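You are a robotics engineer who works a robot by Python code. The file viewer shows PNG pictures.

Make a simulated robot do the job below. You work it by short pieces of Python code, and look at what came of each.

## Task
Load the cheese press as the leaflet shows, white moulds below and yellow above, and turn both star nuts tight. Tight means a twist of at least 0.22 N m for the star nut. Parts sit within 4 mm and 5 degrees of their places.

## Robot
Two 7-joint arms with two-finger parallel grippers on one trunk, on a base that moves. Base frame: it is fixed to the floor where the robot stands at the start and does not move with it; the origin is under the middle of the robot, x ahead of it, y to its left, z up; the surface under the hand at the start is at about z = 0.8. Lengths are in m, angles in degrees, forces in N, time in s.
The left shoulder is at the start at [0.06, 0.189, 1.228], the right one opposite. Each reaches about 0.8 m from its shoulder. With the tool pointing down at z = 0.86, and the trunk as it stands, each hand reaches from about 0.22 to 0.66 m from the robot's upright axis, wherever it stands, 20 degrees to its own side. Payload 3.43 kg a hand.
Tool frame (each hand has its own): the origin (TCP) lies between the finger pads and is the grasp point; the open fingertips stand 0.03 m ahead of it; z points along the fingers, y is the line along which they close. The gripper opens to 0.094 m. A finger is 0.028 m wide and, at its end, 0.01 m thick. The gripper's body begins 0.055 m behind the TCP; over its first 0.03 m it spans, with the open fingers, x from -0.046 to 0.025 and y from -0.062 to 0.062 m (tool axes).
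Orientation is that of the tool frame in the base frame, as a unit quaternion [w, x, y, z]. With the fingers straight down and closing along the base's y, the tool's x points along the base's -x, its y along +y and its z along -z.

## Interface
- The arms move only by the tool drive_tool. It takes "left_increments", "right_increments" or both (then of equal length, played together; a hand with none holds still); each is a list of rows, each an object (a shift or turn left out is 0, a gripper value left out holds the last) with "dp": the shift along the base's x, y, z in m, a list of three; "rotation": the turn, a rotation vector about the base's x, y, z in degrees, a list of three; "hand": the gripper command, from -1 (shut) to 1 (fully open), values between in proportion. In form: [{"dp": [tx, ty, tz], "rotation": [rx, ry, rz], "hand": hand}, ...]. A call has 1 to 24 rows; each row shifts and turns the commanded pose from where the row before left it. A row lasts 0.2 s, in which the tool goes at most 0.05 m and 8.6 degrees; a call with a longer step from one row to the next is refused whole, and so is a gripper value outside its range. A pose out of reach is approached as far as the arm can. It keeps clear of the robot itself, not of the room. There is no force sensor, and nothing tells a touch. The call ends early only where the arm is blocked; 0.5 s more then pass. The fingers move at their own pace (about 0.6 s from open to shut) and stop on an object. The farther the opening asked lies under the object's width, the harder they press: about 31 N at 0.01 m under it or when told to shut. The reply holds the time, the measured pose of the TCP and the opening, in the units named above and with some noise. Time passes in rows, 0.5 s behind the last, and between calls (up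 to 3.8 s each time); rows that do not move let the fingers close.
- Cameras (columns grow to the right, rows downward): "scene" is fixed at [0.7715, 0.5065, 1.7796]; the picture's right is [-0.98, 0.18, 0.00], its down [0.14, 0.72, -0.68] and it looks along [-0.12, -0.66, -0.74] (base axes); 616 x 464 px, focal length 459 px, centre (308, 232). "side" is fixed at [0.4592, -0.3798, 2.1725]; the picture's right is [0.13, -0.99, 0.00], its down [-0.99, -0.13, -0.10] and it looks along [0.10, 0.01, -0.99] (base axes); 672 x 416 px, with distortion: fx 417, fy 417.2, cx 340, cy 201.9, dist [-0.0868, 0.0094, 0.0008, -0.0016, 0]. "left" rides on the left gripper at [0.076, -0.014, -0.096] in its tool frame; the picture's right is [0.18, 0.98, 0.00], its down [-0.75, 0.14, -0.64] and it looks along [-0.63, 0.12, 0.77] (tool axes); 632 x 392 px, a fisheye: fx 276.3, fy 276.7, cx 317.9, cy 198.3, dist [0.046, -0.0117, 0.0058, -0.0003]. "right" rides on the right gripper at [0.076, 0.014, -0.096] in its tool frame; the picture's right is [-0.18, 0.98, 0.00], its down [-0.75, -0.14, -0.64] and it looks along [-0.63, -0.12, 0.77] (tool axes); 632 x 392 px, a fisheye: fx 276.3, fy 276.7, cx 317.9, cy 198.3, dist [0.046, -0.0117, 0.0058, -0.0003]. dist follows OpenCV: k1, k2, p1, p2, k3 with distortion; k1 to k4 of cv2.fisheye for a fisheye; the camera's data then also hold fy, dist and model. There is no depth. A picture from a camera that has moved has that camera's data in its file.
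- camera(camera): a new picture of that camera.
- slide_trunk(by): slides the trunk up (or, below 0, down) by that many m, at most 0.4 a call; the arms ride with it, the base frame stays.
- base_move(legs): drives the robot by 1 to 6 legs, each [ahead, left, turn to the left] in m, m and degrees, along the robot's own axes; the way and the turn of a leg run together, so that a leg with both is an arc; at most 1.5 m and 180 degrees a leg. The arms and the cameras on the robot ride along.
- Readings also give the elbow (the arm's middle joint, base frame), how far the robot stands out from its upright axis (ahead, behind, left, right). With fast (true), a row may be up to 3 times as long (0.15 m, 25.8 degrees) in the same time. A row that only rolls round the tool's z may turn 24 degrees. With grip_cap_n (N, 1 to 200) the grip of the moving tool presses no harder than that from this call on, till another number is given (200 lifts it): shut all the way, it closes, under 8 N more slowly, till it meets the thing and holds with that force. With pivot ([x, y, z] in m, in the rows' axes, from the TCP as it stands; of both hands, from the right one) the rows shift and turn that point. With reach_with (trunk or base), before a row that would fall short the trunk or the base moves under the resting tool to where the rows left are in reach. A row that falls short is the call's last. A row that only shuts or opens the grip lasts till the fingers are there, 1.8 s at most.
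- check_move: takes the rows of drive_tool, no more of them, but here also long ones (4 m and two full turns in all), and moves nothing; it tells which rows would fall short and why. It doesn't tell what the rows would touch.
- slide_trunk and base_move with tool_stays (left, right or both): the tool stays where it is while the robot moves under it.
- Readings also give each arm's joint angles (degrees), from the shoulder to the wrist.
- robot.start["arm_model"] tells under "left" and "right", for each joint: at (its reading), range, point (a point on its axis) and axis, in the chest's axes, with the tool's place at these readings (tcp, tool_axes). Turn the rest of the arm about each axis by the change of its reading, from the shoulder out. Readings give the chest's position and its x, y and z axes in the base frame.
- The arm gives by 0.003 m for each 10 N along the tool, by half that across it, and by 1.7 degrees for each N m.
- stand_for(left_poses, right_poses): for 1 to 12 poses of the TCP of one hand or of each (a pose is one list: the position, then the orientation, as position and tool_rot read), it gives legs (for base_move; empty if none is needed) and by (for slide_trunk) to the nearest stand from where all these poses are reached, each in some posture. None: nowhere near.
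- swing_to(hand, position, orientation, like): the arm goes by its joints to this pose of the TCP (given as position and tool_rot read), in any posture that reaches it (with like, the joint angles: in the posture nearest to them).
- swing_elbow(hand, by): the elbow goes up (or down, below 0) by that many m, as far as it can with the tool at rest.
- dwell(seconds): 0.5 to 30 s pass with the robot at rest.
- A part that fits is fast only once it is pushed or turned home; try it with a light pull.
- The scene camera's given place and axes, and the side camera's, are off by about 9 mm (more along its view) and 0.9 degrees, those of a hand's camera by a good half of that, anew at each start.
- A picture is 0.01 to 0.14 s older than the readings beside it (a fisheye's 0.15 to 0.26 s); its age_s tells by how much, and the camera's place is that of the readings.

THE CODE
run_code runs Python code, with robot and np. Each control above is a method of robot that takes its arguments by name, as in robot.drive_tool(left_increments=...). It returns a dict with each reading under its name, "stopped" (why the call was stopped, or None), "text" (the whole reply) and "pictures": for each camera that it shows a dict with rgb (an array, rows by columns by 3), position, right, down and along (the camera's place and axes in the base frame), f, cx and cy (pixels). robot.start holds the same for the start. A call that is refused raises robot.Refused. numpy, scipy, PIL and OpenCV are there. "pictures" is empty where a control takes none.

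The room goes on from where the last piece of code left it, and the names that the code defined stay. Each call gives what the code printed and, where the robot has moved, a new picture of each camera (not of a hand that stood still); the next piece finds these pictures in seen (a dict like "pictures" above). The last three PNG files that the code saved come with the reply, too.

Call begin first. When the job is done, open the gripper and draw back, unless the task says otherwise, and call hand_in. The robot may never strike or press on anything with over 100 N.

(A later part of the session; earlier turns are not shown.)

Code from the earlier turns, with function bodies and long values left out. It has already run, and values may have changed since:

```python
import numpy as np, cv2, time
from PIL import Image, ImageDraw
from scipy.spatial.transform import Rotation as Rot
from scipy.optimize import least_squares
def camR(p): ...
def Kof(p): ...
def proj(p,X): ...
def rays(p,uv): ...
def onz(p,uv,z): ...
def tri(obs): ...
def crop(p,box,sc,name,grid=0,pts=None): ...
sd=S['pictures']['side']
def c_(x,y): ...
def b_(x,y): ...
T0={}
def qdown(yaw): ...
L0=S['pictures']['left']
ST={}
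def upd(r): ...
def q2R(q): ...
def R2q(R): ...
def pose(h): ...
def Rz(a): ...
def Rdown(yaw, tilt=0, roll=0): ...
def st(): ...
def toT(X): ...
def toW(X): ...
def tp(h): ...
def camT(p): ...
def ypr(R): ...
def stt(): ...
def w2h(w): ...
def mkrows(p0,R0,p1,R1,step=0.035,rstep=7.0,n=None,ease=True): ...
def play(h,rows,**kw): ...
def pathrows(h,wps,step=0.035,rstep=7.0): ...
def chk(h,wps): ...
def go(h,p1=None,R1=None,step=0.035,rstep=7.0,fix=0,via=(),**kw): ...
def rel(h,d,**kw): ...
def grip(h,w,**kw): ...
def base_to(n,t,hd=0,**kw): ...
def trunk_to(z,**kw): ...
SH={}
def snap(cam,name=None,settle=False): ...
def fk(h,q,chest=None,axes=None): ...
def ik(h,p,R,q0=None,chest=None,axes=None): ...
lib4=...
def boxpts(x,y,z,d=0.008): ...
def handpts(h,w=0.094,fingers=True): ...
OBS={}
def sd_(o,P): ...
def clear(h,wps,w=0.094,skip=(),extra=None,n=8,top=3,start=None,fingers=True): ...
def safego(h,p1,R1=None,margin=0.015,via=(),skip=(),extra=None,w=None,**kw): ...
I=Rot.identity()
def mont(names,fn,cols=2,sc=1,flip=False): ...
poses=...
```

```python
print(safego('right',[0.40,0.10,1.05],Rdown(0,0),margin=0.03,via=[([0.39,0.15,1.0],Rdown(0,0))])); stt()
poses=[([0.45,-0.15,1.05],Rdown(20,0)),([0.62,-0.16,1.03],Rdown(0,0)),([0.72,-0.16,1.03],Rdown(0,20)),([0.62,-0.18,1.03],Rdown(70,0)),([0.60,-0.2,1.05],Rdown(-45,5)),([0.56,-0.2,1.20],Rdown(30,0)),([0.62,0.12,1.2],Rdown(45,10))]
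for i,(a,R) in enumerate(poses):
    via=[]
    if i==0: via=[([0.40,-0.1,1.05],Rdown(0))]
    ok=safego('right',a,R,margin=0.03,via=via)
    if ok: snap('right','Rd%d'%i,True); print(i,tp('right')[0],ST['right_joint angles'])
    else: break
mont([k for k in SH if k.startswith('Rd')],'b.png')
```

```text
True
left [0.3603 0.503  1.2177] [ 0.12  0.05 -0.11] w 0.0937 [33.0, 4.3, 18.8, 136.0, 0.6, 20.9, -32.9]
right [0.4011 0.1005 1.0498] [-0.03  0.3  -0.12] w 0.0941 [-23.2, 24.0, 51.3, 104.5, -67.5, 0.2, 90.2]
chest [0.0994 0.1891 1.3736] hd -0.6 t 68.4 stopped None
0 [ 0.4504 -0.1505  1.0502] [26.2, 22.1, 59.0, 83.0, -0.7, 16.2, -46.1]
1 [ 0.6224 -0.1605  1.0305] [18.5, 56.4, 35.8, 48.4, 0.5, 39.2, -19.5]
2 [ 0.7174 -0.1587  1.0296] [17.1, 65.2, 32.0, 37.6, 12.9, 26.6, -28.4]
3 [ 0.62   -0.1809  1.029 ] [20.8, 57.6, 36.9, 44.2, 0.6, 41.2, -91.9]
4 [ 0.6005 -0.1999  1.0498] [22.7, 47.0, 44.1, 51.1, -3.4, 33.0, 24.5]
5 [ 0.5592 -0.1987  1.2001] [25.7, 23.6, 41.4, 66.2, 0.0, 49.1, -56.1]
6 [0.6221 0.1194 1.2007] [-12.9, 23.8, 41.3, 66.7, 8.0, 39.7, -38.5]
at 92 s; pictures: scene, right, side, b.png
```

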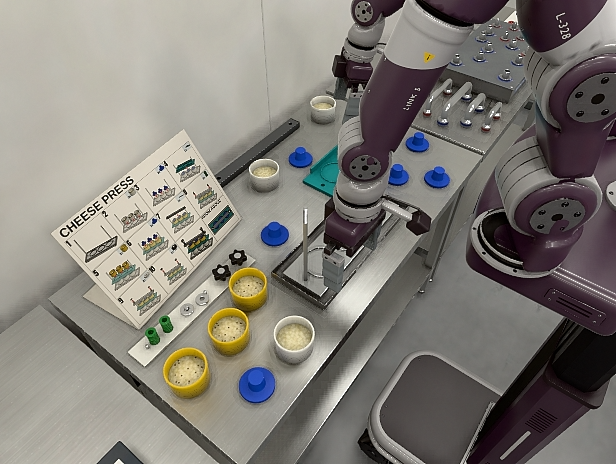

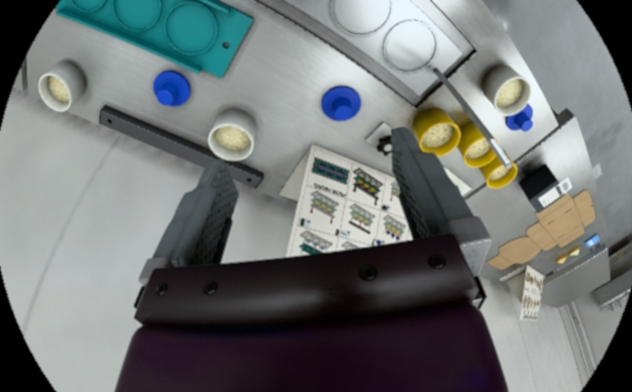

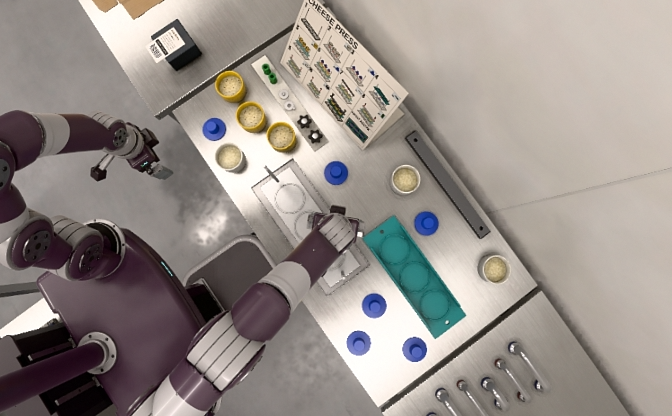

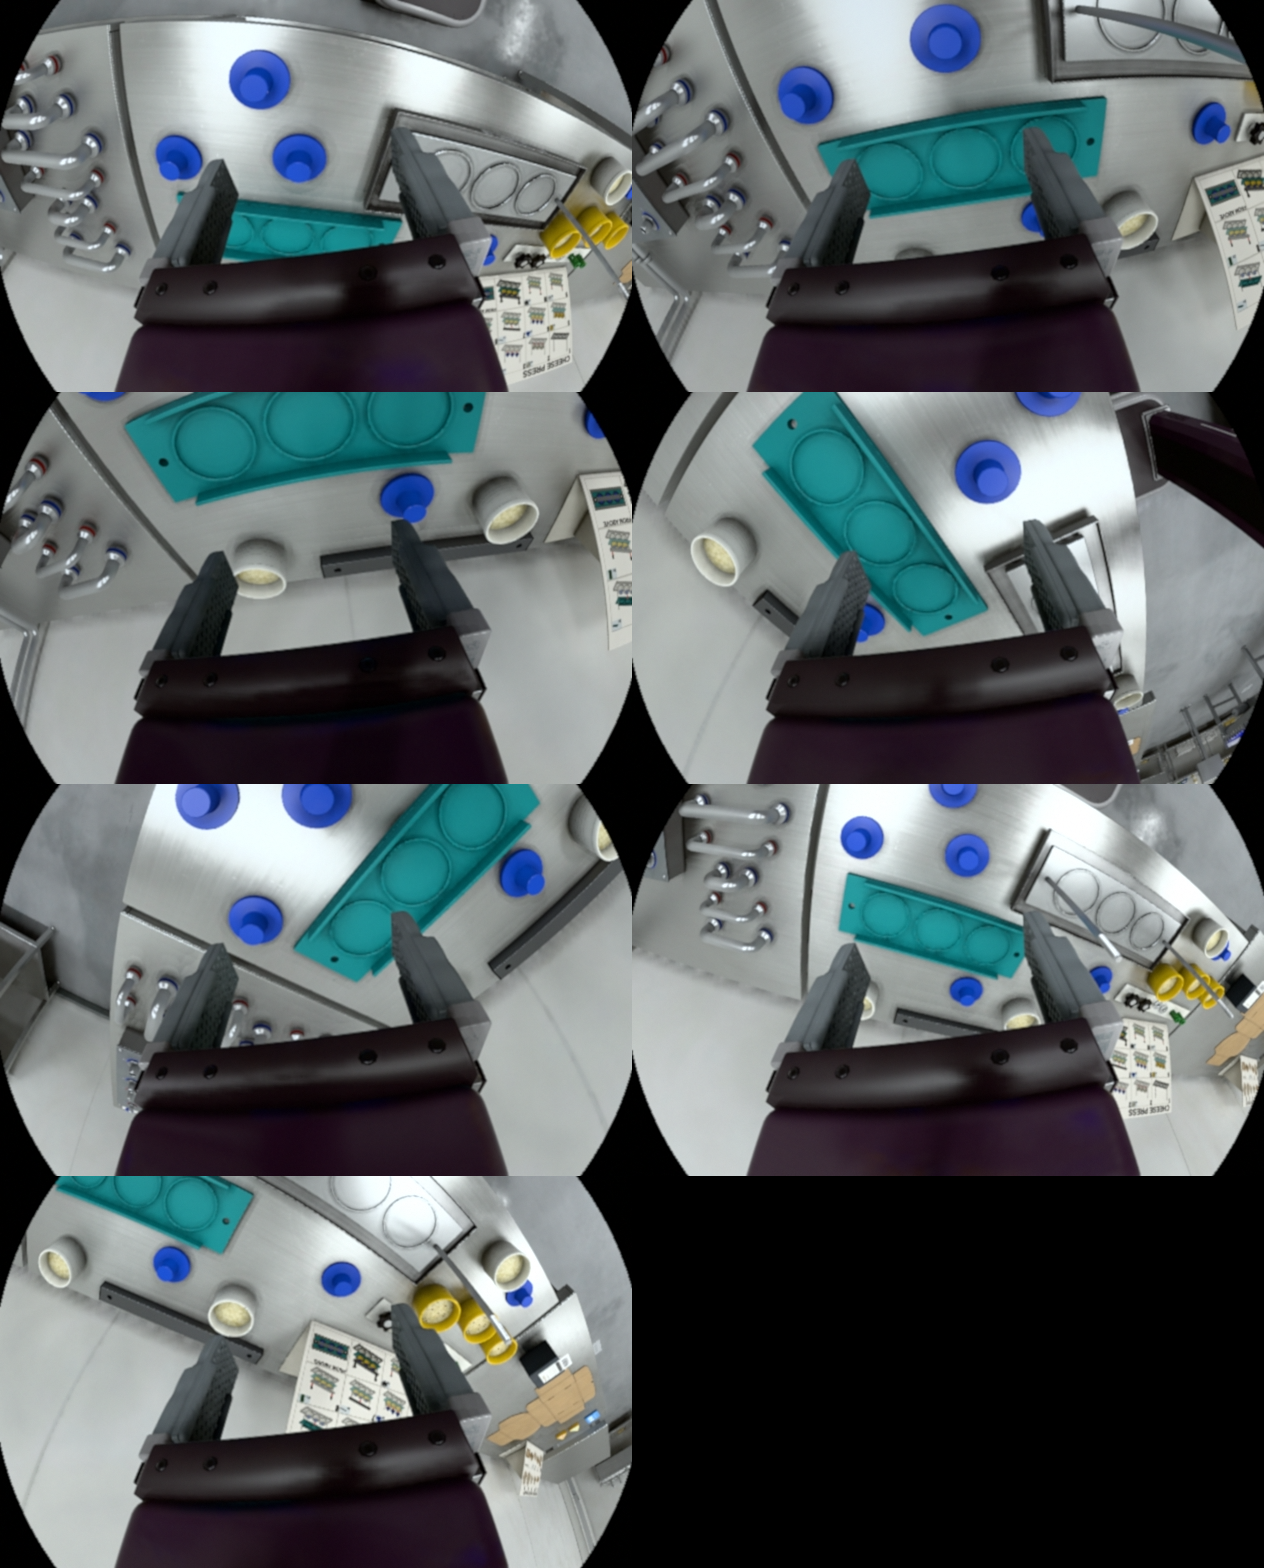

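```python
safego('right',[0.42,0.0,1.22],Rdown(0))
base_to(0.10,0.66,0); stt()
poses=[([0.62,0.56,1.04],Rdown(0,5)),([0.73,0.54,1.02],Rdown(0,12)),([0.66,0.58,1.04],Rdown(-40,5)),([0.60,0.58,1.02],Rdown(-90,-5)),([0.60,0.58,1.03],Rdown(-10,0,15)),([0.60,0.58,1.03],Rdown(10,0,-15)),
([0.60,0.60,1.02],Rdown(60,0)),([0.58,0.62,1.02],Rdown(110,0)),([0.55,0.58,1.00],Rdown(20,-8)),([0.45,0.52,1.22],Rdown(0))]
for i,(a,R) in enumerate(poses):
    via=[]
    if i==0: via=[([0.5,0.56,1.2],Rdown(0))]
    ok=safego('right',a,R,margin=0.03,via=via)
    if ok: snap('right','Re%d'%i,True); print(i,tp('right')[0],ST['right_joint angles'])
mont([k for k in SH if k.startswith('Re')],'b.png')
```

```text
left [0.356  0.9789 1.219 ] [0.33 0.11 0.05] w 0.0937 [33.0, 6.4, 18.0, 136.7, 0.8, 18.9, -33.1]
right [0.4182 0.4758 1.2212] [ 0.59 -0.09  0.21] w 0.0941 [-0.3, -8.7, 44.8, 114.4, 0.4, 29.5, -0.8]
chest [0.099  0.663  1.3806] hd -0.2 t 97.3 stopped None
0 [0.62   0.5643 1.0388] [-11.4, 50.4, 35.7, 62.8, -2.4, 26.2, 13.4]
1 [0.7283 0.5378 1.0193] [-6.8, 74.0, 19.9, 38.9, -2.2, 35.1, 8.1]
2 [0.6607 0.5804 1.0408] [-13.3, 60.7, 27.8, 50.8, -6.4, 37.7, 58.1]
3 [0.6006 0.5794 1.0203] [-11.2, 53.1, 36.0, 61.2, 9.6, 29.1, 92.7]
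4 [0.6011 0.5813 1.029 ] [-6.9, 45.3, 50.2, 53.5, 29.8, 30.5, -9.0]
5 [0.5996 0.5785 1.0318] [-19.9, 50.4, 43.1, 53.1, -24.4, 38.1, 29.4]
6 [0.5983 0.6003 1.018 ] [-15.8, 53.8, 37.2, 57.2, 0.3, 31.8, -45.0]
7 [0.5797 0.6197 1.0218] [-19.0, 50.9, 39.2, 60.6, 0.1, 29.2, -91.5]
8 [0.5496 0.5808 1.0022] [-15.3, 53.3, 39.9, 61.0, -0.9, 33.7, -4.4]
9 [0.4507 0.5194 1.2183] [-8.5, -2.9, 44.8, 105.9, 0.1, 32.1, 8.5]
at 125 s; pictures: scene, right, left, side, b.png
```

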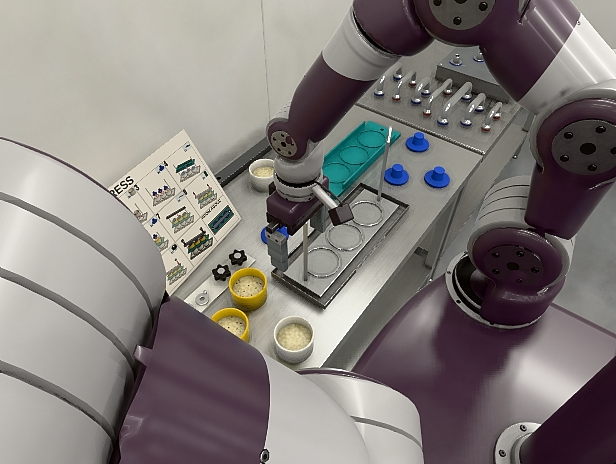

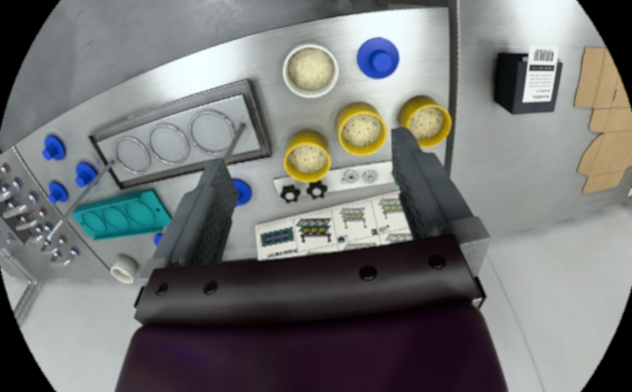

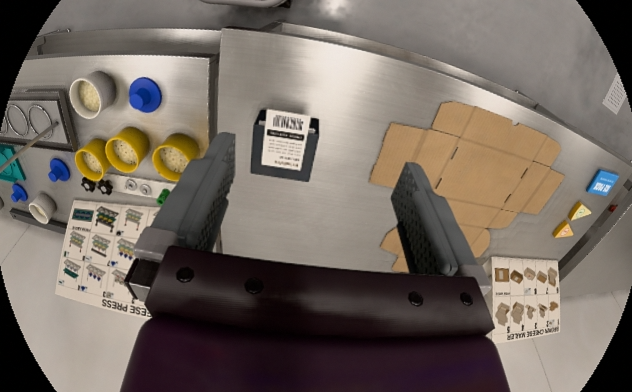

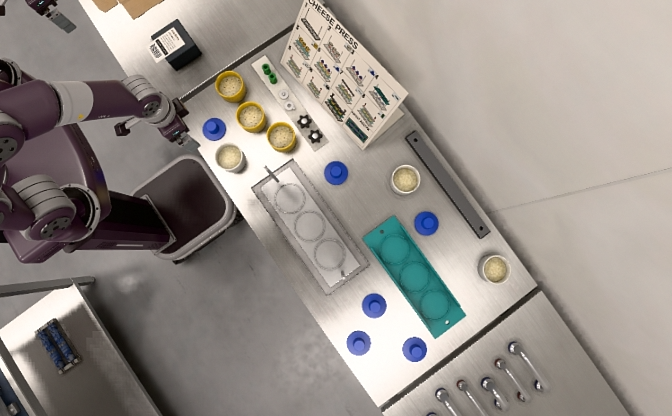

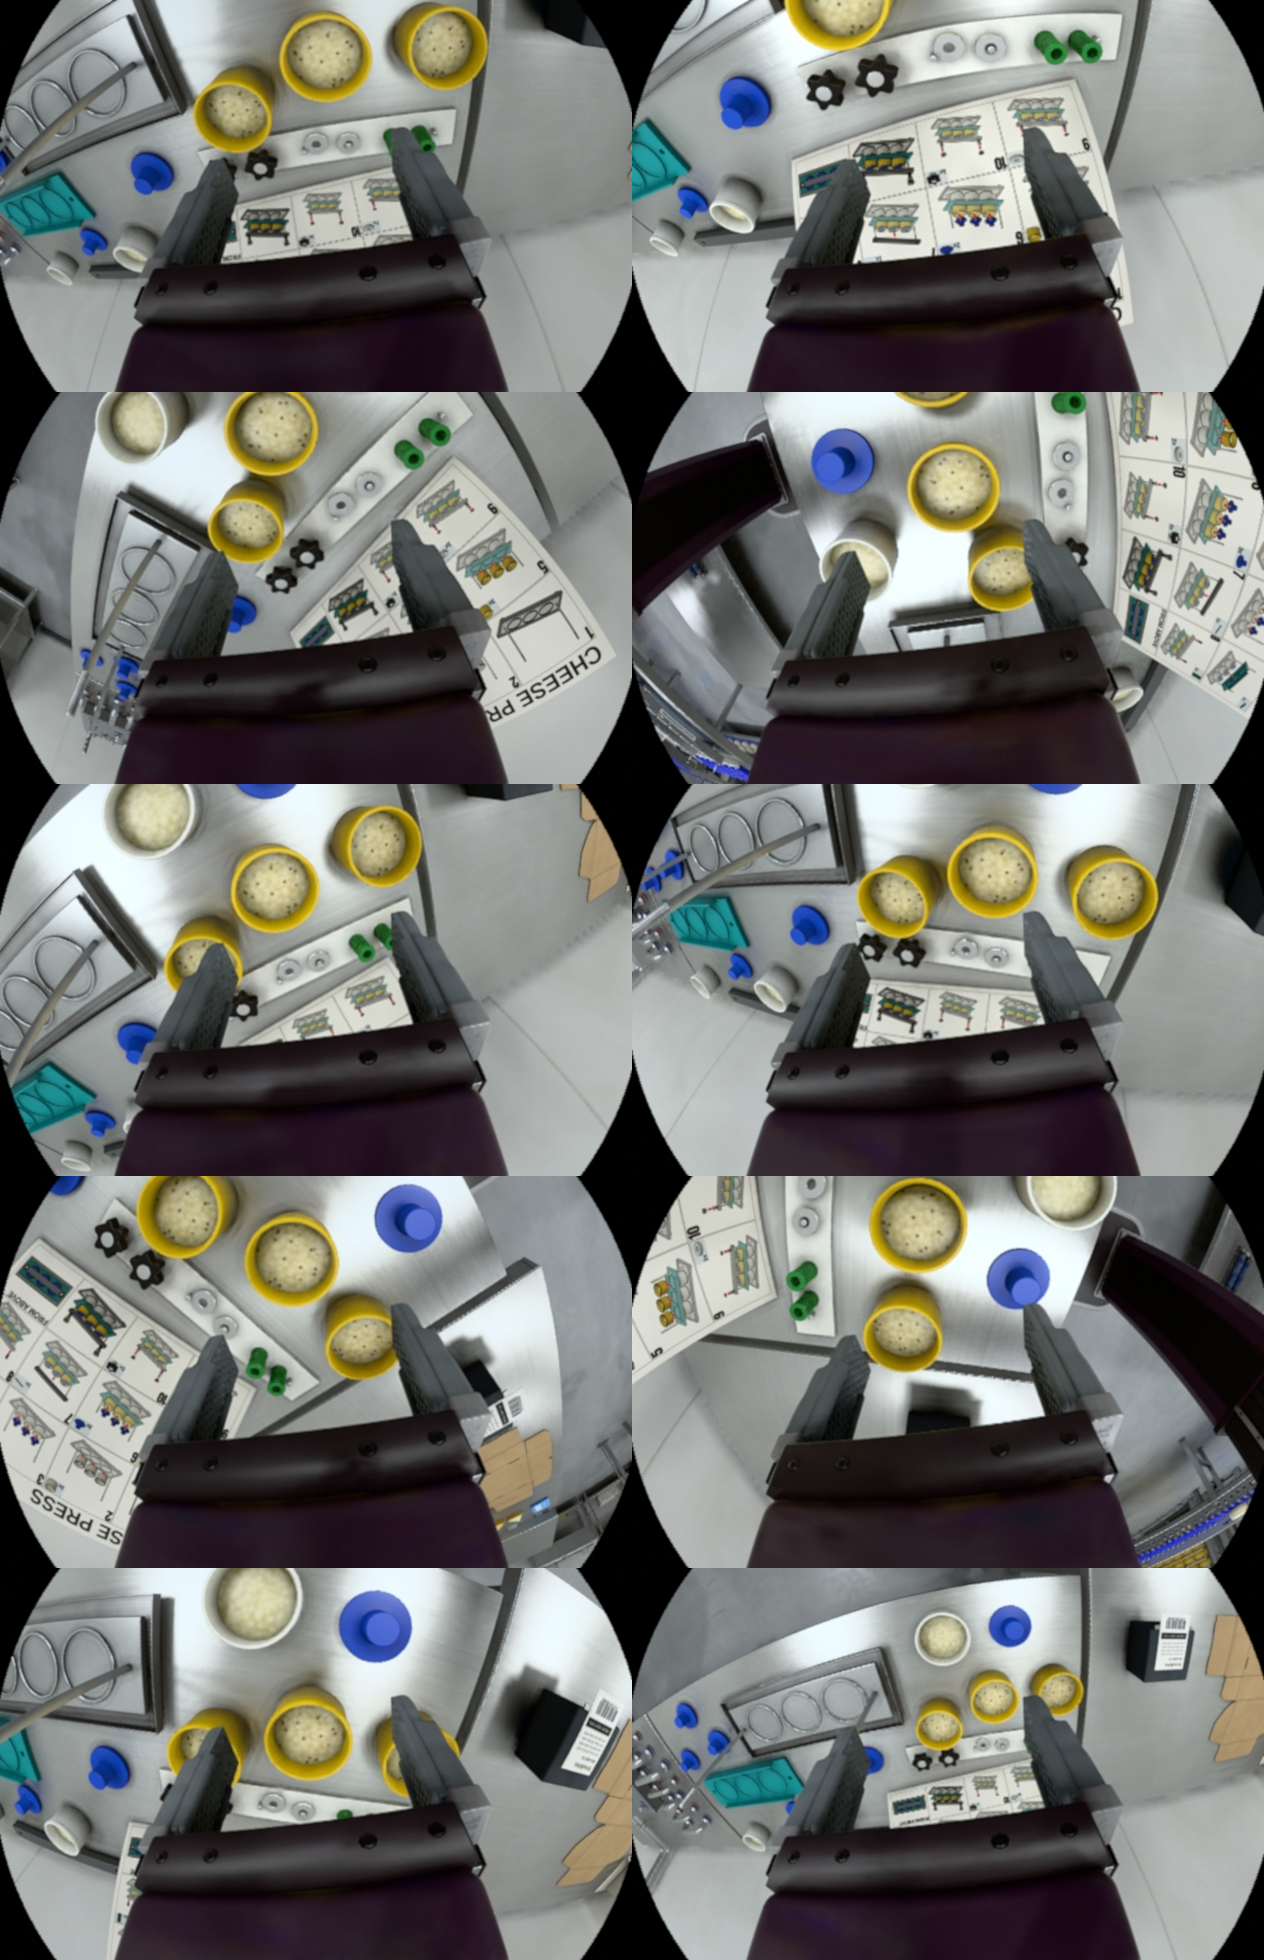

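```python
import pickle, itertools, os
print(os.cpu_count())
snap('left','Lf0')
pickle.dump(SH,open('SH.pkl','wb'))
def gmask(cam):
    m=np.full((392,632),255,np.uint8)
    if cam=='left': poly=[(112,392),(122,270),(135,222),(185,155),(218,126),(241,126),(241,195),(222,248),(392,264),(385,190),(400,156),(425,156),(455,195),(480,255),(497,270),(515,392)]
    else: poly=[(108,392),(132,270),(145,250),(180,195),(207,153),(229,153),(244,195),(228,257),(404,236),(385,170),(385,122),(415,122),(445,152),(480,210),(497,235),(512,392)]
    cv2.fillPoly(m,[np.array(poly)],0)
    yy,xx=np.mgrid[:392,:632]; m[np.hypot(xx-318,yy-198)>310]=0
    return m
GM={c:gmask(c) for c in('left','right')}
names=[k for k in SH if SH[k]['cam'] in('left','right')]
sift=cv2.SIFT_create(contrastThreshold=0.02)
FE={}
for k in names:
    g=cv2.cvtColor(SH[k]['rgb'],cv2.COLOR_RGB2GRAY)
    kp,de=sift.detectAndCompute(g,cv2.erode(GM[SH[k]['cam']],np.ones((5,5),np.uint8)))
    de=np.sqrt(de/de.sum(1,keepdims=True))
    FE[k]=(np.array([a.pt for a in kp])-0.25,de,np.array([a.size for a in kp]))
print([len(FE[k][0]) for k in names])
# nominal mounts
for c in('left','right'):
    L=[(SH[k]['R'].inv().apply(SH[k]['position']-SH[k]['tcp']),(SH[k]['R'].inv()*Rot.from_matrix(camR(SH[k]).T)).as_rotvec(degrees=True)) for k in names if SH[k]['cam']==c]
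    L=np.array(L); print(c,L.mean(0),L.std(0))
def pairs():
    out=[]
    for a,b in itertools.combinations(names,2):
        D=FE[a][1]@FE[b][1].T; j=D.argmax(1); i2=D.argmax(0); s=np.sort(D,1)
        d1=np.sqrt(np.maximum(2-2*s[:,-1],0)); d2=np.sqrt(2-2*s[:,-2])
        ok=(i2[j]==np.arange(len(j)))&(d1<0.8*d2)&(FE[a][2]<10)
        ii=np.where(ok)[0]; jj=j[ok]
        if len(ii)==0: continue
        ra=rays(SH[a],FE[a][0][ii]); rb=rays(SH[b],FE[b][0][jj]); ca=SH[a]['position']; cb=SH[b]['position']
        w=cb-ca; dd=(ra*rb).sum(1); ta=(ra@w-dd*(rb@w))/(1-dd**2+1e-12); tb=(dd*(ra@w)-rb@w)/(1-dd**2+1e-12)
        A=ca+ra*ta[:,None]; B=cb+rb*tb[:,None]; e=np.linalg.norm(A-B,axis=1)
        g=(ta>0.08)&(tb>0.08)&(ta<1.0)&(e<0.008+0.02*ta)&(A[:,2]>0.76)&(A[:,2]<1.15)
        for i,j_,X in zip(ii[g],jj[g],(A+B)[g]/2): out.append((a,i,b,j_,X))
    return out
PM=pairs(); print(len(PM))
```

```text
2
[844, 1009, 826, 817, 981, 1034, 785, 1046, 945, 673, 970, 854, 703, 586, 843, 901, 690, 807, 1004, 757, 753, 507, 415, 369, 336, 738, 889, 732, 908, 958, 1009, 560, 751, 1118, 744, 520, 859, 754]
left [[  0.0756  -0.014   -0.0962]
 [-33.2675 -27.6307  75.936 ]] [[0.0012 0.0011 0.0009]
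 [0.1021 0.1039 0.0861]]
right [[  0.0771   0.0143  -0.0961]
 [-28.9872 -34.9177  96.0206]] [[0.0011 0.0008 0.001 ]
 [0.1216 0.0756 0.0828]]
20649
at 125 s; pictures: none, as the robot has not moved
```

```python
import scipy.sparse as sp
from scipy.sparse.linalg import spsolve
par={}
def find(x):
    while par.setdefault(x,x)!=x:
        par[x]=par[par[x]]; x=par[x]
    return x
def key(a,i): return (a,round(float(FE[a][0][i][0]),2),round(float(FE[a][0][i][1]),2))
for a,i,b,j,X in PM: par[find(key(a,i))]=find(key(b,j))
tr={}
for x in list(par): tr.setdefault(find(x),[]).append(x)
TR=[]
for t in tr.values():
    if len(t)<3: continue
    t=list(t)
    for it in range(len(t)):
        if len(t)<3: break
        X,e=tri([(SH[a],(u,v)) for a,u,v in t]); e=np.array(e)
        if e.max()<12 and len(set(a for a,_,_ in t))==len(t): break
        t.pop(int(e.argmax()))
    if len(t)>=3 and 0.76<X[2]<1.15: TR.append((t,X))
print(len(TR),sum(len(t) for t,_ in TR))
def fishproj(c,p):
    r=np.hypot(c[:,0],c[:,1]); th=np.arctan2(r,c[:,2]); k=p['dist']
    td=th*(1+k[0]*th**2+k[1]*th**4+k[2]*th**6+k[3]*th**8)/np.maximum(r,1e-12)
    return np.stack([p['f']*c[:,0]*td+p['cx'],p['fy']*c[:,1]*td+p['cy']],1)
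def BA(TR,names,C0,R0,sp_=0.001,sr=0.15,iters=12,spx=0.4,verbose=True):
    ni=len(names); idx={k:i for i,k in enumerate(names)}; hand=np.array([0 if SH[k]['cam']=='left' else 1 for k in names])
    oi=np.array([idx[a] for t,_ in TR for a,_,_ in t]); op=np.array([j for j,(t,_) in enumerate(TR) for _ in t]); uv=np.array([(u,v) for t,_ in TR for _,u,v in t])
    X=np.array([x for _,x in TR]); M=np.zeros((2,6)); D=np.zeros((ni,6)); P0=SH[names[0]]
    def cams(M,D):
        Rr=Rot.from_rotvec(D[:,3:])*R0; C=C0+D[:,:3]+Rr.apply(M[hand,:3]); return C,Rr*Rot.from_rotvec(M[hand,3:])
    def res(M,D,X):
        C,R=cams(M,D); return fishproj(np.einsum('nji,nj->ni',R.as_matrix()[oi],X[op]-C[oi]),P0)-uv
    N=12+ni*6+len(X)*3; no=len(oi)
    for it in range(iters):
        r=res(M,D,X); e=np.linalg.norm(r,axis=1); s=max(0.6,6*0.6**it); w=1/np.sqrt(1+(e/s)**2)/spx
        rows=[];cols=[];vals=[]; h=1e-6
        def add(dr,col):
            for a in(0,1): rows.append(np.arange(no)*2+a); cols.append(col); vals.append(dr[:,a]/h*w)
        for k in range(6):
            d=np.zeros(6); d[k]=h
            add(res(M+d,D,X)-r,hand[oi]*6+k); add(res(M,D+d,X)-r,12+oi*6+k)
        for k in range(3):
            d=np.zeros(3); d[k]=h; add(res(M,D,X+d)-r,12+ni*6+op*3+k)
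        J=sp.csr_matrix((np.concatenate(vals),(np.concatenate(rows),np.concatenate(cols))),shape=(2*no,N))
        pw=np.r_[np.tile([1/.006]*3+[1/np.radians(.8)]*3,2),np.tile([1/sp_]*3+[1/np.radians(sr)]*3,ni),np.full(len(X)*3,1.0)]**2
        x=np.r_[M.ravel(),D.ravel(),np.zeros(len(X)*3)]
        H=(J.T@J+sp.diags(pw)).tocsc(); dx=spsolve(H,-(J.T@(r*w[:,None]).ravel()+pw*x))
        M=M+dx[:12].reshape(2,6); D=D+dx[12:12+ni*6].reshape(ni,6); X=X+dx[12+ni*6:].reshape(-1,3)
    e=np.linalg.norm(res(M,D,X),axis=1)
    E=np.zeros((N,12)); E[:12]=np.eye(12); sdv=np.sqrt(np.diag(spsolve(H,E)[:12])).reshape(2,6)
    if verbose:
        print('med err',np.median(e),'inl',(e<1).mean()); print('mount mm',M[:,:3]*1000,'deg',np.degrees(M[:,3:])); print('sd',sdv[:,:3]*1000,np.degrees(sdv[:,3:]))
        print('dev rms mm',np.sqrt((D[:,:3]**2).mean(0))*1000,'deg',np.degrees(np.sqrt((D[:,3:]**2).mean(0))))
    return M,D,X,cams(M,D),e,oi,op
C0=np.array([SH[k]['position'] for k in names]); RC0=Rot.from_matrix(np.array([camR(SH[k]).T for k in names]))
outA=BA(TR,names,C0,RC0)
NOM={'left':np.array([0.076,-0.014,-0.096]),'right':np.array([0.076,0.014,-0.096])}
NR={c:Rot.concatenate([SH[k]['R'].inv()*Rot.from_matrix(camR(SH[k]).T) for k in names if SH[k]['cam']==c]).mean() for c in NOM}
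C1=np.array([SH[k]['tcp']+SH[k]['R'].apply(NOM[SH[k]['cam']]) for k in names]); RC1=Rot.concatenate([SH[k]['R']*NR[SH[k]['cam']] for k in names])
outB=BA(TR,names,C1,RC1)
for i,k in enumerate(names): print(k,(outA[5]==i).sum(),np.round(outA[1][i,:3]*1000,1),np.round(np.degrees(outA[1][i,3:]),2),'|',np.round(outB[1][i,:3]*1000,1),np.round(np.degrees(outB[1][i,3:]),2))
```

```text
1208 6491
med err 0.27074658138994506 inl 0.8256046834077954
mount mm [[-0.9647 -3.2278 -8.892 ]
 [ 4.369   0.9523 -9.6435]] deg [[0.218  0.1439 0.2378]
 [0.3456 0.4556 0.3917]]
sd [[0.3591 0.6498 0.7539]
 [0.3537 0.6668 0.767 ]] [[0.0503 0.0482 0.052 ]
 [0.05   0.0459 0.0498]]
dev rms mm [0.5874 0.7426 0.6379] deg [0.0529 0.0601 0.0615]
med err 0.26875456097008354 inl 0.8236019103373903
mount mm [[ -1.1656  -3.3754  -8.9114]
 [  4.2428  -0.2494 -10.3692]] deg [[0.1955 0.1653 0.2114]
 [0.3403 0.4924 0.3616]]
sd [[0.359  0.6494 0.7544]
 [0.3536 0.6667 0.7677]] [[0.0503 0.0482 0.052 ]
 [0.05   0.0458 0.0498]]
dev rms mm [0.6639 0.6565 0.6344] deg [0.0786 0.0613 0.0796]
L1 139 [-0.5 -0.1  0.2] [-0.04 -0.07 -0.02] | [-0.8 -0.7  0.9] [-0.02 -0.09  0.03]
R1 161 [-0.8 -1.1  0.6] [ 0.02 -0.08 -0.14] | [-0.6 -0.4  0.6] [-0.04 -0.1  -0.05]
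L2 231 [ 0.5 -1.1 -0.4] [-0.06 -0.03  0.03] | [-0.6  0.  -0.7] [0.06 0.09 0.12]
Lc0 175 [-0.4 -1.2  0.2] [0.12 0.   0.08] | [-0.1 -0.6 -0.1] [-0.02 -0.06 -0.02]
Lc1 249 [-0.9  0.3  0.2] [-0.05  0.02  0.06] | [ 0.2 -0.6 -0.4] [-0.   -0.01 -0.08]
Lc2 226 [-0.7 -1.8 -0.6] [ 0.03 -0.01 -0.  ] | [ 0.  -1.2  0.3] [ 0.05 -0.01  0.11]
Lc3 203 [-0.1 -0.5  0.2] [-0.03 -0.03  0.  ] | [ 0.8  1.3 -0.1] [-0.04  0.1   0.13]
Lc4 293 [-0.   1.   0.5] [ 0.04 -0.05 -0.06] | [-0.1  0.2  0.4] [0.05 0.05 0.02]
Lc5 301 [-1.1  0.  -0.8] [-0.05  0.02 -0.06] | [-0.8  0.  -0.9] [ 0.05 -0.03  0.02]
Lc6 174 [-0.1  0.3  0.1] [ 0.01 -0.02  0.1 ] | [ 0.4 -1.4 -0.1] [-0.17  0.01  0.13]
Ld0 302 [-0.2 -1.1 -0.5] [-0.03  0.07 -0.1 ] | [ 0.4  0.4 -0.2] [ 0.03  0.13 -0.11]
Ld1 230 [-1.1 -0.4 -0.5] [ 0.06  0.04 -0.03] | [ 0.2  0.4 -0.2] [-0.06 -0.03 -0.05]
Ld2 157 [ 0.6  0.3 -0.2] [0.07 0.02 0.08] | [ 0.  -0.   0.2] [ 0.13 -0.   -0.08]
Ld3 178 [-0.6  0.4  1.3] [ 0.03  0.08 -0.09] | [-0.5  0.8  1. ] [ 0.01 -0.07 -0.03]
Ld6 188 [ 0.   0.6 -0.2] [-0.06  0.03  0.03] | [1.5 1.2 0.6] [ 0.02 -0.03 -0.03]
Ld7 202 [ 0.2  0.1 -0.9] [-0.03 -0.09 -0.04] | [-0.4  0.5 -1. ] [-0.02 -0.04  0.04]
Ld8 106 [ 0.5  0.6 -0.4] [ 0.    0.01 -0.08] | [0.2 0.2 0.5] [ 0.04 -0.01 -0.02]
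Ld9 141 [-0.9  0.3  0.3] [0.09 0.05 0.01] | [ 0.6 -0.5 -0.9] [ 0.09 -0.01 -0.15]
Rc0 139 [-0.2  0.5  0.2] [0.03 0.03 0.07] | [ 0.1 -0.  -0.9] [0.06 0.09 0.07]
Rc1 77 [-0.4  0.1  0.2] [0.17 0.08 0.08] | [ 0.9 -0.4 -0.1] [-0.03  0.1   0.04]
Rd0 133 [ 0.4 -0.4  0.9] [-0.08  0.02  0.06] | [ 0.5 -0.4  0.8] [0.06 0.09 0.02]
Rd1 71 [ 1.4  0.5 -1. ] [-0.02  0.02  0.04] | [-1.3  0.2  0.5] [-0.04  0.01  0.1 ]
Rd2 54 [0.2 0.1 0.7] [-0.03 -0.01 -0.  ] | [ 0.6 -0.1  0.1] [-0.11  0.01  0.01]
Rd3 15 [0.  0.2 0.2] [ 0.05 -0.04 -0.06] | [-0.3  0.5  0.2] [ 0.1  -0.02 -0.08]
Rd4 21 [ 0.5  0.7 -0.4] [-0.02  0.01  0.  ] | [ 0.6  0.8 -0.2] [-0.05  0.04  0.06]
Rd5 86 [-0.1 -0.3 -0.7] [ 0.02 -0.08  0.12] | [-0.1 -0.5 -0.7] [-0.03 -0.05  0.08]
Rd6 126 [0.1 0.4 0.3] [ 0.02 -0.06  0.01] | [-0.7 -0.1  0.5] [ 0.04  0.01 -0.11]
Re0 243 [ 0.  -0.3 -0.3] [0.07 0.04 0.03] | [-0.3  0.4  0.2] [ 0.16 -0.01 -0.07]
Re1 197 [0.8 1.1 0.8] [-0.05 -0.05 -0.04] | [0.4 0.8 0.1] [-0.06 -0.04 -0.07]
Re2 216 [ 0.1 -0.6 -0.1] [-0.01  0.04 -0.03] | [-0.8 -0.8 -0.6] [ 0.01 -0.11 -0.06]
Re3 245 [ 0.8  1.  -1.7] [ 0.04 -0.07 -0.04] | [ 0.5 -0.5  0.5] [ 0.12 -0.05 -0.12]
Re4 171 [-0.6  1.3 -0.7] [-0.03 -0.11 -0.  ] | [-1.6 -1.2  0.8] [ 0.02 -0.13  0.12]
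Re5 221 [ 0.6 -0.8  0.9] [0.01 0.14 0.03] | [-0.6 -0.  -0. ] [0.12 0.05 0.14]
Re6 296 [ 0.5 -1.2  1.4] [ 0.03  0.06 -0.08] | [ 0.6 -0.3  1.1] [-0.05 -0.01  0.01]
Re7 138 [ 1.  -0.6 -0.2] [ 0.03 -0.16 -0.07] | [ 0.   0.3 -0.5] [ 0.09 -0.02 -0.04]
Re8 127 [ 0.6 -0.2 -0.4] [ 0.02 -0.   -0.04] | [ 0.3  0.1 -1.7] [-0.07  0.06 -0.03]
Re9 153 [0.2 0.8 0.2] [-0.02  0.04  0.01] | [ 1.3  1.3 -0.6] [-0.09  0.06 -0.08]
Lf0 106 [-0.   1.1  0.4] [0.03 0.05 0.08] | [-0.4  0.2  0.6] [-0.2   0.05  0.07]
at 125 s; pictures: none, as the robot has not moved
```

```python
C2=(C0+C1)/2; RC2=Rot.concatenate([Rot.concatenate([RC0[i],RC1[i]]).mean(weights=[.65,.35]) for i in range(len(names))])
# drop outliers
e,oi,op=outA[4:7]; TR2=[]; k=0
for j,(t,X) in enumerate(TR):
    ee=e[k:k+len(t)]; k+=len(t); t2=[a for a,b in zip(t,ee) if b<1.5]
    if len(t2)>=3: TR2.append((t2,outA[2][j]))
outC=BA(TR2,names,C2,RC2,sp_=0.00048,sr=0.06)
f0=SH[names[0]]['f']; fy0=SH[names[0]]['fy']
for s in(0.99,0.995,1.005,1.01):
    SH[names[0]]['f']=f0*s; SH[names[0]]['fy']=fy0*s; print(s); o=BA(TR2,names,C2,RC2,sp_=0.00048,sr=0.06,iters=8)
SH[names[0]]['f']=f0; SH[names[0]]['fy']=fy0
M=outC[0]
MOUNT={c:(NOM[c]+NR[c].apply(M[i,:3]),NR[c]*Rot.from_rotvec(M[i,3:])) for i,c in enumerate(('left','right'))}
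print({c:MOUNT[c][0] for c in MOUNT})
def toolcam(c):
    q=dict(SH['L1']); q['position']=MOUNT[c][0]; A=MOUNT[c][1].as_matrix().T; q['right'],q['down'],q['along']=A; return q
for c,k,fn in(('left','Lc5','a.png'),('right','Re2','b.png')):
    pts=[]
    for g in(1,-1):
        for x in np.linspace(-0.014,0.014,8): pts.append([x,g*0.047,0.03]); pts.append([x,g*0.047,0.0])
        for z in np.linspace(-0.03,0.03,13): pts.append([0.014,g*0.047,z]); pts.append([-0.014,g*0.047,z])
        for y in np.linspace(0.047,0.057,5): pts.append([0.014,g*y,0.03])
    crop(SH[k],(140,100,500,300),4,fn,20,proj(toolcam(c),pts))
```

```text
med err 0.22768425359737782 inl 0.9547729022324866
mount mm [[ -1.1442  -3.3032  -9.071 ]
 [  4.2349   0.264  -10.1692]] deg [[0.2025 0.165  0.2042]
 [0.33   0.4856 0.3633]]
sd [[0.1948 0.3478 0.394 ]
 [0.1961 0.3597 0.4024]] [[0.0263 0.0248 0.0259]
 [0.0269 0.0238 0.0246]]
dev rms mm [0.3371 0.4097 0.4066] deg [0.0306 0.0316 0.0448]
0.99
med err 0.24000641049502258 inl 0.9497690531177829
mount mm [[-1.0808 -2.8526 -5.6666]
 [ 4.2365  0.7644 -6.6716]] deg [[0.2182 0.1389 0.2343]
 [0.3666 0.3715 0.3854]]
sd [[0.1946 0.3476 0.3937]
 [0.1963 0.3595 0.4022]] [[0.0264 0.0249 0.0259]
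 [0.0269 0.0239 0.0246]]
dev rms mm [0.4916 0.4572 0.5397] deg [0.0656 0.0466 0.0752]
0.995
med err 0.2342344128613607 inl 0.9526558891454965
mount mm [[-1.1101 -3.0823 -7.3685]
 [ 4.2374  0.5083 -8.4224]] deg [[0.2108 0.152  0.2193]
 [0.348  0.4283 0.3742]]
sd [[0.1945 0.3474 0.3936]
 [0.1959 0.3593 0.4021]] [[0.0263 0.0248 0.0258]
 [0.0269 0.0238 0.0245]]
dev rms mm [0.3918 0.4126 0.432 ] deg [0.0418 0.0359 0.0555]
1.005
med err 0.23007220328785155 inl 0.9553502694380293
mount mm [[ -1.2035  -3.5286 -10.7673]
 [  4.2121   0.0354 -11.9219]] deg [[0.1919 0.1837 0.1879]
 [0.3117 0.5452 0.3513]]
sd [[0.1955 0.3489 0.3946]
 [0.1968 0.3608 0.4032]] [[0.0264 0.0249 0.026 ]
 [0.0269 0.0239 0.0247]]
dev rms mm [0.3475 0.4501 0.4749] deg [0.045 0.037 0.05 ]
1.01
med err 0.23606726239812634 inl 0.9513086989992302
mount mm [[ -1.2644  -3.765  -12.4582]
 [  4.1758  -0.1959 -13.6814]] deg [[0.1799 0.2044 0.1682]
 [0.2927 0.6052 0.3372]]
sd [[0.1965 0.3504 0.3957]
 [0.1982 0.3624 0.4044]] [[0.0265 0.0251 0.0262]
 [0.027  0.0241 0.0248]]
dev rms mm [0.4191 0.5104 0.595 ] deg [0.0689 0.0487 0.065 ]
{'left': array([ 0.084 , -0.0167, -0.1008]), 'right': array([ 0.0814,  0.0193, -0.104 ])}
at 125 s; pictures: a.png, b.png
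```

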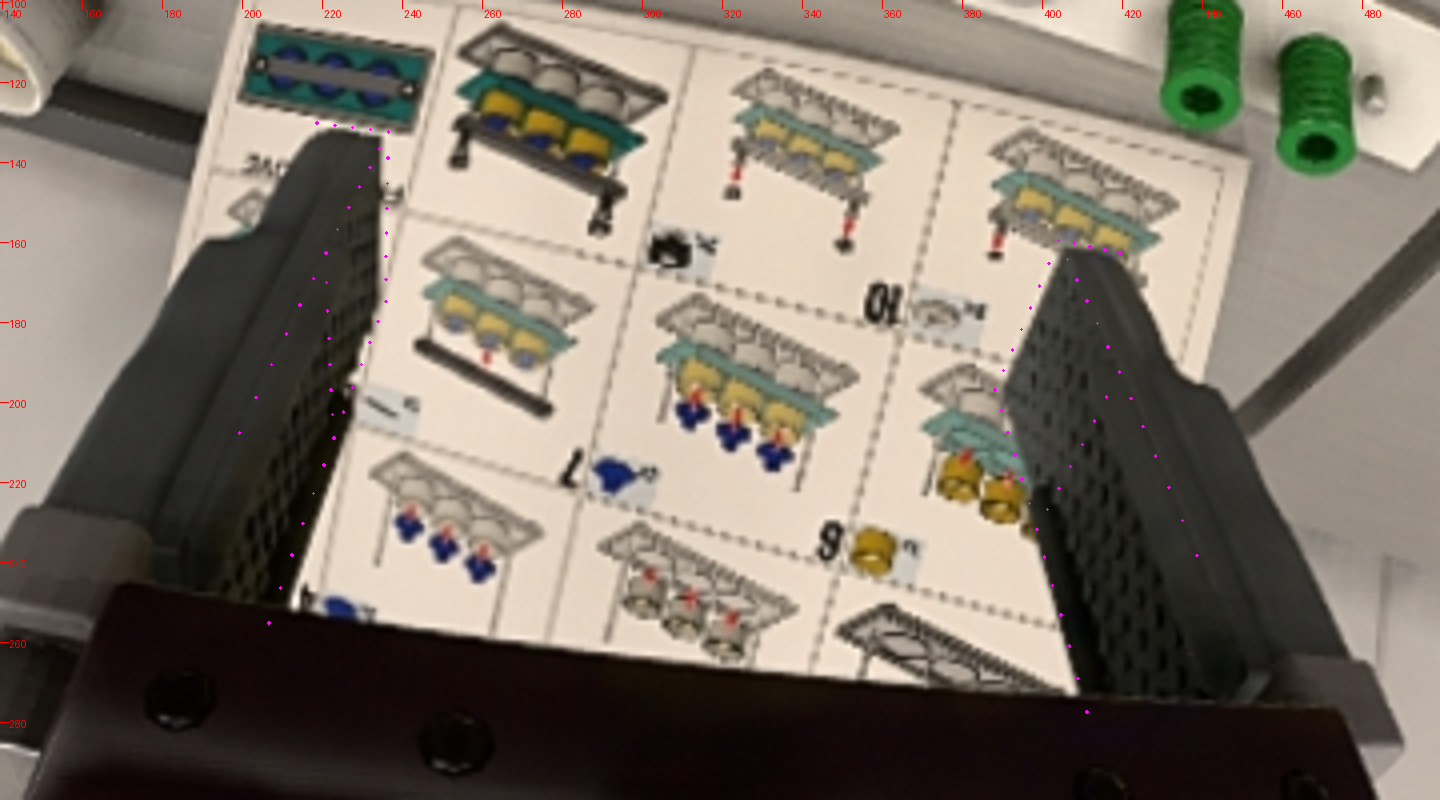

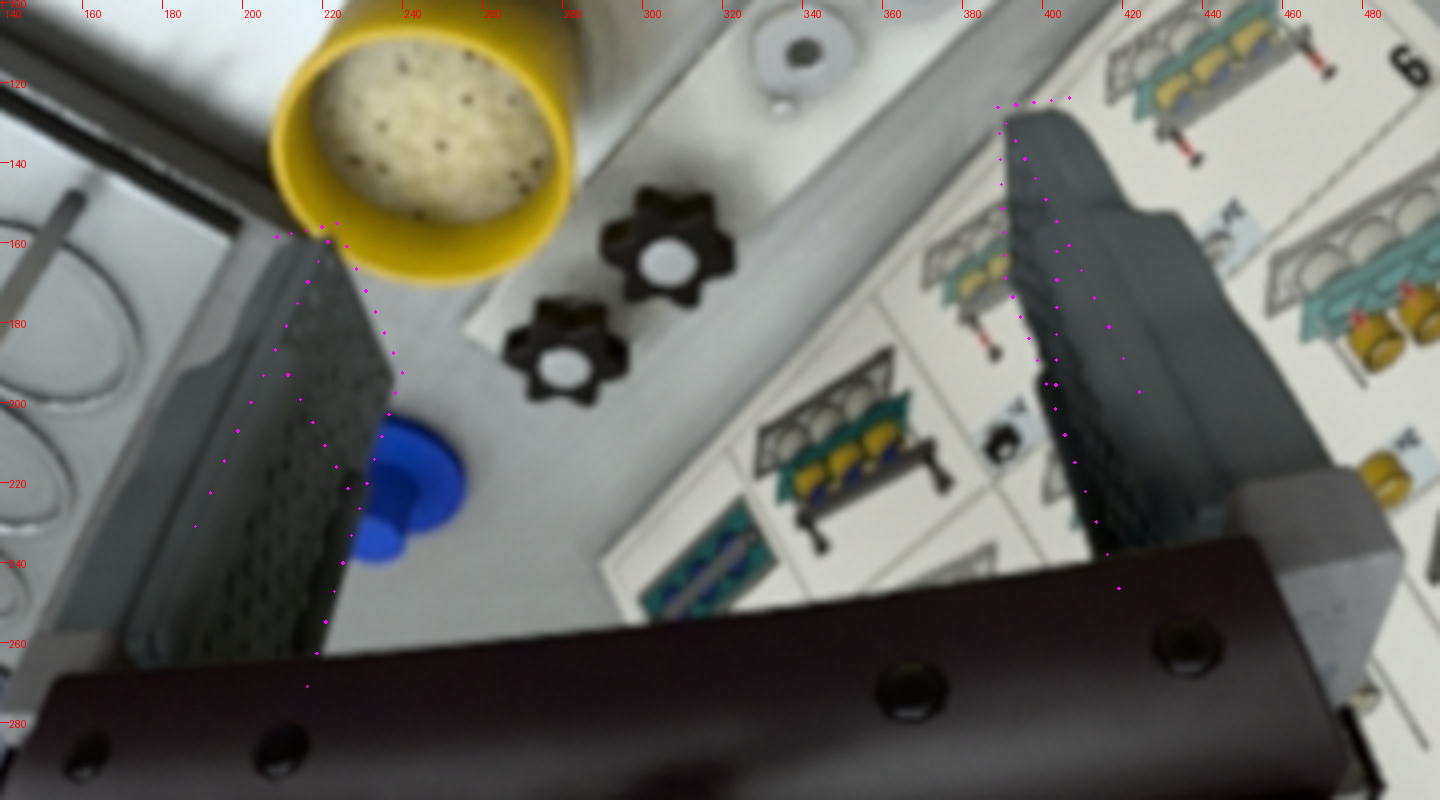

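```python
lib5=r'''
from scipy.ndimage import map_coordinates, gaussian_filter, gaussian_filter1d
def setcam(p,C,R):
    q=dict(p); q['position']=np.array(C); q['right'],q['down'],q['along']=R.as_matrix().T; q['cal']=True
    if q['cam'] in MOUNT:
        q['R']=R*MOUNT[q['cam']][1].inv(); q['tcp']=q['position']-q['R'].apply(MOUNT[q['cam']][0])
    return q
FIX={}
def cal(p):
    if p.get('cal'): return p
    c=p['cam']
    if c in FIX: return setcam(p,*FIX[c])
    if c not in MOUNT: return p
    Rp=Rot.from_matrix(camR(p).T)*NR[c].inv(); R=Rot.concatenate([Rp,p['R']]).mean(weights=[.65,.35])
    t=(p['tcp']+p['position']-R.apply(NOM[c]))/2
    return setcam(p,t+R.apply(MOUNT[c][0]),R*MOUNT[c][1])
def shot(cam,name=None,settle=True,n=1):
    p=snap(cam,None,settle)
    if n>1: p['rgb']=np.mean([p['rgb']]+[snap(cam)['rgb'] for i in range(n-1)],0).round().astype(np.uint8)
    p=cal(p)
    if name: SH[name]=p
    return p
def G(k): return SH[k] if isinstance(k,str) else k
def ortho(k,cx,cy,z,hx,hy,res=0.0005,grid=0.01,pts=None,label=None):
    # picture: up = +n, left = +t
    p=G(k); nn=cx+hx-(np.arange(int(2*hx/res))+.5)*res; tt=cy+hy-(np.arange(int(2*hy/res))+.5)*res
    N,T=np.meshgrid(nn,tt,indexing='ij'); uv=proj(p,np.stack([N.ravel(),T.ravel(),np.full(N.size,z)],1)).astype(np.float32)
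    im=Image.fromarray(cv2.remap(p['rgb'],uv[:,0].reshape(N.shape),uv[:,1].reshape(N.shape),cv2.INTER_CUBIC))
    d=ImageDraw.Draw(im)
    if grid:
        for v in np.arange(np.ceil((cx-hx)/grid),np.floor((cx+hx)/grid)+1)*grid:
            Y=(cx+hx-v)/res-.5; d.line([0,Y,6,Y],fill=(255,0,0)); d.text((8,Y-5),'%.0f'%(v*1000),fill=(255,0,0))
        for v in np.arange(np.ceil((cy-hy)/grid),np.floor((cy+hy)/grid)+1)*grid:
            X=(cy+hy-v)/res-.5; d.line([X,0,X,6],fill=(255,0,0)); d.text((X-8,8),'%.0f'%(v*1000),fill=(255,0,0))
    if pts is not None:
        P=np.atleast_2d(np.array(pts,float))
        if P.shape[1]==3: P=p['position']+(P-p['position'])*((z-p['position'][2])/(P[:,2]-p['position'][2]))[:,None]
        for a in P:
            X=(cy+hy-a[1])/res-.5; Y=(cx+hx-a[0])/res-.5; d.ellipse([X-.8,Y-.8,X+.8,Y+.8],fill=(255,0,255))
    if isinstance(k,str) or label: d.text((im.width-40,im.height-14),label or k,fill=(255,0,0))
    return im
def tile(ims,fn,cols=3):
    w=max(i.width for i in ims); h=max(i.height for i in ims); rows=-(-len(ims)//cols); M=Image.new('RGB',(w*min(cols,len(ims)),h*rows))
    for j,i in enumerate(ims): M.paste(i,((j%cols)*w,(j//cols)*h))
    M.save(fn)
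def circ(x,y,z,r,n=48,a0=0,a1=360):
    a=np.radians(np.linspace(a0,a1,n,endpoint=False)); return np.stack([x+r*np.cos(a),y+r*np.sin(a),np.full(n,float(z))],1)
def view(k,c,rad,size=420,pts=None,label=None):
    # undistorted close view centred on 3D point c, upright
    p=G(k); c=np.array(c,float); a=c-p['position']; D=np.linalg.norm(a); a/=D
    up=np.array([0,0,1.]) if abs(a[2])<0.97 else np.array([1.,0,0]); r=np.cross(a,up); r/=np.linalg.norm(r); dn=np.cross(a,r)
    s=((np.arange(size)+.5)/size*2-1)*rad; V,U=np.meshgrid(s,s,indexing='ij')
    uv=proj(p,c+U.reshape(-1,1)*r+V.reshape(-1,1)*dn).astype(np.float32)
    im=Image.fromarray(cv2.remap(p['rgb'],uv[:,0].reshape(size,size),uv[:,1].reshape(size,size),cv2.INTER_CUBIC)); d=ImageDraw.Draw(im)
    if pts is not None:
        Q=np.atleast_2d(np.array(pts,float))-p['position']; Q=Q*(D/(Q@a))[:,None]
        for X,Y in zip((Q@r/rad+1)/2*size-.5,(Q@dn/rad+1)/2*size-.5): d.ellipse([X-.8,Y-.8,X+.8,Y+.8],fill=(255,0,255))
    if isinstance(k,str) or label: d.text((4,4),label or k,fill=(255,0,0))
    return im
def score(p,kind):
    key='_s'+kind
    if key not in p:
        a=p['rgb'].astype(np.float32); r,g,b=a[...,0],a[...,1],a[...,2]
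        s={'yel':(r+g)/2-b,'blue':b-(r+g)/2,'teal':(g+b)/2-r,'green':g-(r+b)/2,'gray':(r+g+b)/3,'dark':-(r+g+b)/3,'red':r,'nred':-r}[kind]
        p[key]=gaussian_filter(s,0.5)
    return p[key]
def okmask(p,uv):
    H,W=p['rgb'].shape[:2]; ok=(uv[:,0]>3)&(uv[:,0]<W-4)&(uv[:,1]>3)&(uv[:,1]<H-4)
    m=p.get('mask',GM.get(p['cam']))
    if m is not None:
        u=np.clip(uv.round().astype(int),0,[W-1,H-1]); ok&=m[u[:,1],u[:,0]]>0
    return ok
def fitedges(model,x0,pics,kind,win=(6,4,2.5,2),pol=1,thr=4,prior=None,verbose=True,fs=0.4):
    # model(x,p)->(P,Pout): edge points and points slightly outside. pol=1: score falls going outward; 0: any; 2: ridge
    x=np.array(x0,float); x00=x.copy(); pics=[G(k) for k in pics]
    for W in win:
        data=[]
        for p in pics:
            P,Q=model(x,p)[:2]; uv=proj(p,P); nn=proj(p,Q)-uv; L=np.linalg.norm(nn,axis=1); nn/=np.maximum(L,1e-9)[:,None]
            s=np.arange(-W-1,W+1.01,0.25); S=uv[:,None]+nn[:,None]*s[None,:,None]
            v=map_coordinates(score(p,kind),[S[...,1],S[...,0]],order=3 if False else 1,mode='nearest')
            g=-gaussian_filter1d(v,2,axis=1,order=1)*4
            if pol==0: g=np.abs(g)
            if pol==-1: g=-g
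            if pol==2: g=-gaussian_filter1d(v,4,axis=1,order=2)*16
            gg=g[:,4:-4]; j=gg.argmax(1)+4; i=np.arange(len(j)); a,b,c=g[i,j-1],g[i,j],g[i,j+1]
            ok=(b>thr)&(b>=a)&(b>=c)&okmask(p,uv)&okmask(p,S[:,0])&okmask(p,S[:,-1])
            m=model(x,p)
            if len(m)>2: ok&=m[2]
            off=s[j]+0.25*0.5*(a-c)/np.minimum(a-2*b+c,-1e-9)
            data.append((ok,uv+nn*off[:,None],nn))
        def f(x):
            r=[((proj(p,model(x,p)[0])-e)*nn).sum(1)[ok] for p,(ok,e,nn) in zip(pics,data)]
            if prior is not None: r.append((x-x00)/np.array(prior)*0.3)
            return np.concatenate(r)
        s=least_squares(f,x,loss='soft_l1' if W>3 else 'cauchy',f_scale=fs,x_scale=0.001); x=s.x
    if verbose: print('  fit',x,'n',[int(d[0].sum()) for d in data],'med',round(float(np.median(np.abs(s.fun))),2))
    return x
def mcirc(x,p,n=60): return circ(x[0],x[1],x[2],x[3],n),circ(x[0],x[1],x[2],x[3]+0.0005,n)
def mcircfar(x,p,n=72,lim=0.25):
    # only the part of a top circle that is a silhouette
    P,Q=mcirc(x,p,n); nr=(Q-P)/0.0005; v=p['position']-P; v[:,2]=0; return P,Q,(nr*v).sum(1)<0
def vis(c,names,dmax=0.45):
    out=[]
    for k in names:
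        p=G(k); uv=proj(p,[c])
        if okmask(p,uv)[0] and np.linalg.norm(p['position']-c)<dmax: out.append(k)
    return out
'''
open('lib5.py','w').write(lib5); exec(lib5)
Cc,Rc=outC[3]
for i,k in enumerate(names): SH[k]=setcam(SH[k],Cc[i],Rc[i])
pickle.dump((MOUNT,NOM,NR),open('cal.pkl','wb'))
print(tri([(SH['Lc6'],(311,124)),(SH['Ld0'],(323,112)),(SH['Re0'],(324,57))]))
print(tri([(SH['Lc6'],(418,115)),(SH['Re0'],(441,48)),(SH['Ld2'],(390,60))]))
print(tri([(SH['Rd0'],(257,86)),(SH['Rd4'],(202,19)),(SH['Ld8'],(73,93))]))
X=outC[2]; m=(np.hypot(X[:,0]-0.60,X[:,1]-0.58)<0.035); print(X[m][:10])
```

```text
(array([0.6119, 0.5826, 0.8363]), [1.4, 1.1, 1.7])
(array([0.6174, 0.7147, 0.8349]), [0.8, 1.7, 1.7])
(array([ 0.4699, -0.2164,  0.825 ]), [2.0, 2.2, 1.1])
[[0.5968 0.5657 0.8363]
 [0.6227 0.5792 0.837 ]
 [0.6244 0.6009 0.8365]
 [0.6292 0.5831 0.8362]
 [0.5964 0.5594 0.8377]
 [0.6004 0.5561 0.8351]
 [0.589  0.5707 0.8365]
 [0.6066 0.5567 0.8358]
 [0.6115 0.5973 0.8364]
 [0.6057 0.6128 0.8365]]
at 125 s; pictures: none, as the robot has not moved
```

```python
HN=list(names)
OB={}
for k,c in(('Y2',(0.612,0.583)),('Y1',(0.616,0.713)),('Y3',(0.655,0.467))):
    v=vis(np.array([*c,0.85]),HN,0.36); print(k,v)
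    OB[k]=fitedges(mcircfar,[*c,0.852,0.041],v,'yel',win=(8,6,4,2.5,2))
x=OB['Y2']
tile([view(k,x[:3]-[0,0,.02],0.07,pts=circ(*x)) for k in('Lc6','Ld0','Ld3','Re0','Re8','Rc1')],'a.png')
tile([ortho(k,0.62,0.55,0.80,0.2,0.25,res=0.0008,grid=0.05) for k in('Ld6','Re9')]+[ortho(k,0.68,-0.1,0.80,0.3,0.3,res=0.001,grid=0.05) for k in('Rd5','Rd0')],'b.png',2)
```

```text
Y2 ['Lc2', 'Lc3', 'Lc6', 'Ld0', 'Ld1', 'Ld2', 'Ld3', 'Re0', 'Re2', 'Re3', 'Re4', 'Re5', 'Re6', 'Re7', 'Re8']
  fit [0.6102 0.584  0.8608 0.0457] n [41, 48, 44, 54, 64, 51, 56, 50, 48, 53, 48, 43, 50, 55, 44] med 0.11
Y1 ['Lc3', 'Lc4', 'Lc5', 'Lc6', 'Ld1', 'Ld2', 'Ld3', 'Re0', 'Re4', 'Re5', 'Re6', 'Re7']
  fit [0.6138 0.7124 0.8616 0.0455] n [35, 41, 35, 34, 48, 48, 27, 43, 42, 43, 27, 30] med 0.13
Y3 ['Lc1', 'Lc2', 'Lc3', 'Lc5', 'Ld0', 'Ld1', 'Ld2', 'Ld3', 'Re0', 'Re2', 'Re3', 'Re5', 'Re6']
  fit [0.6521 0.4698 0.8624 0.0454] n [36, 24, 45, 34, 42, 16, 10, 23, 39, 31, 25, 41, 34] med 0.15
at 125 s; pictures: a.png, b.png
```

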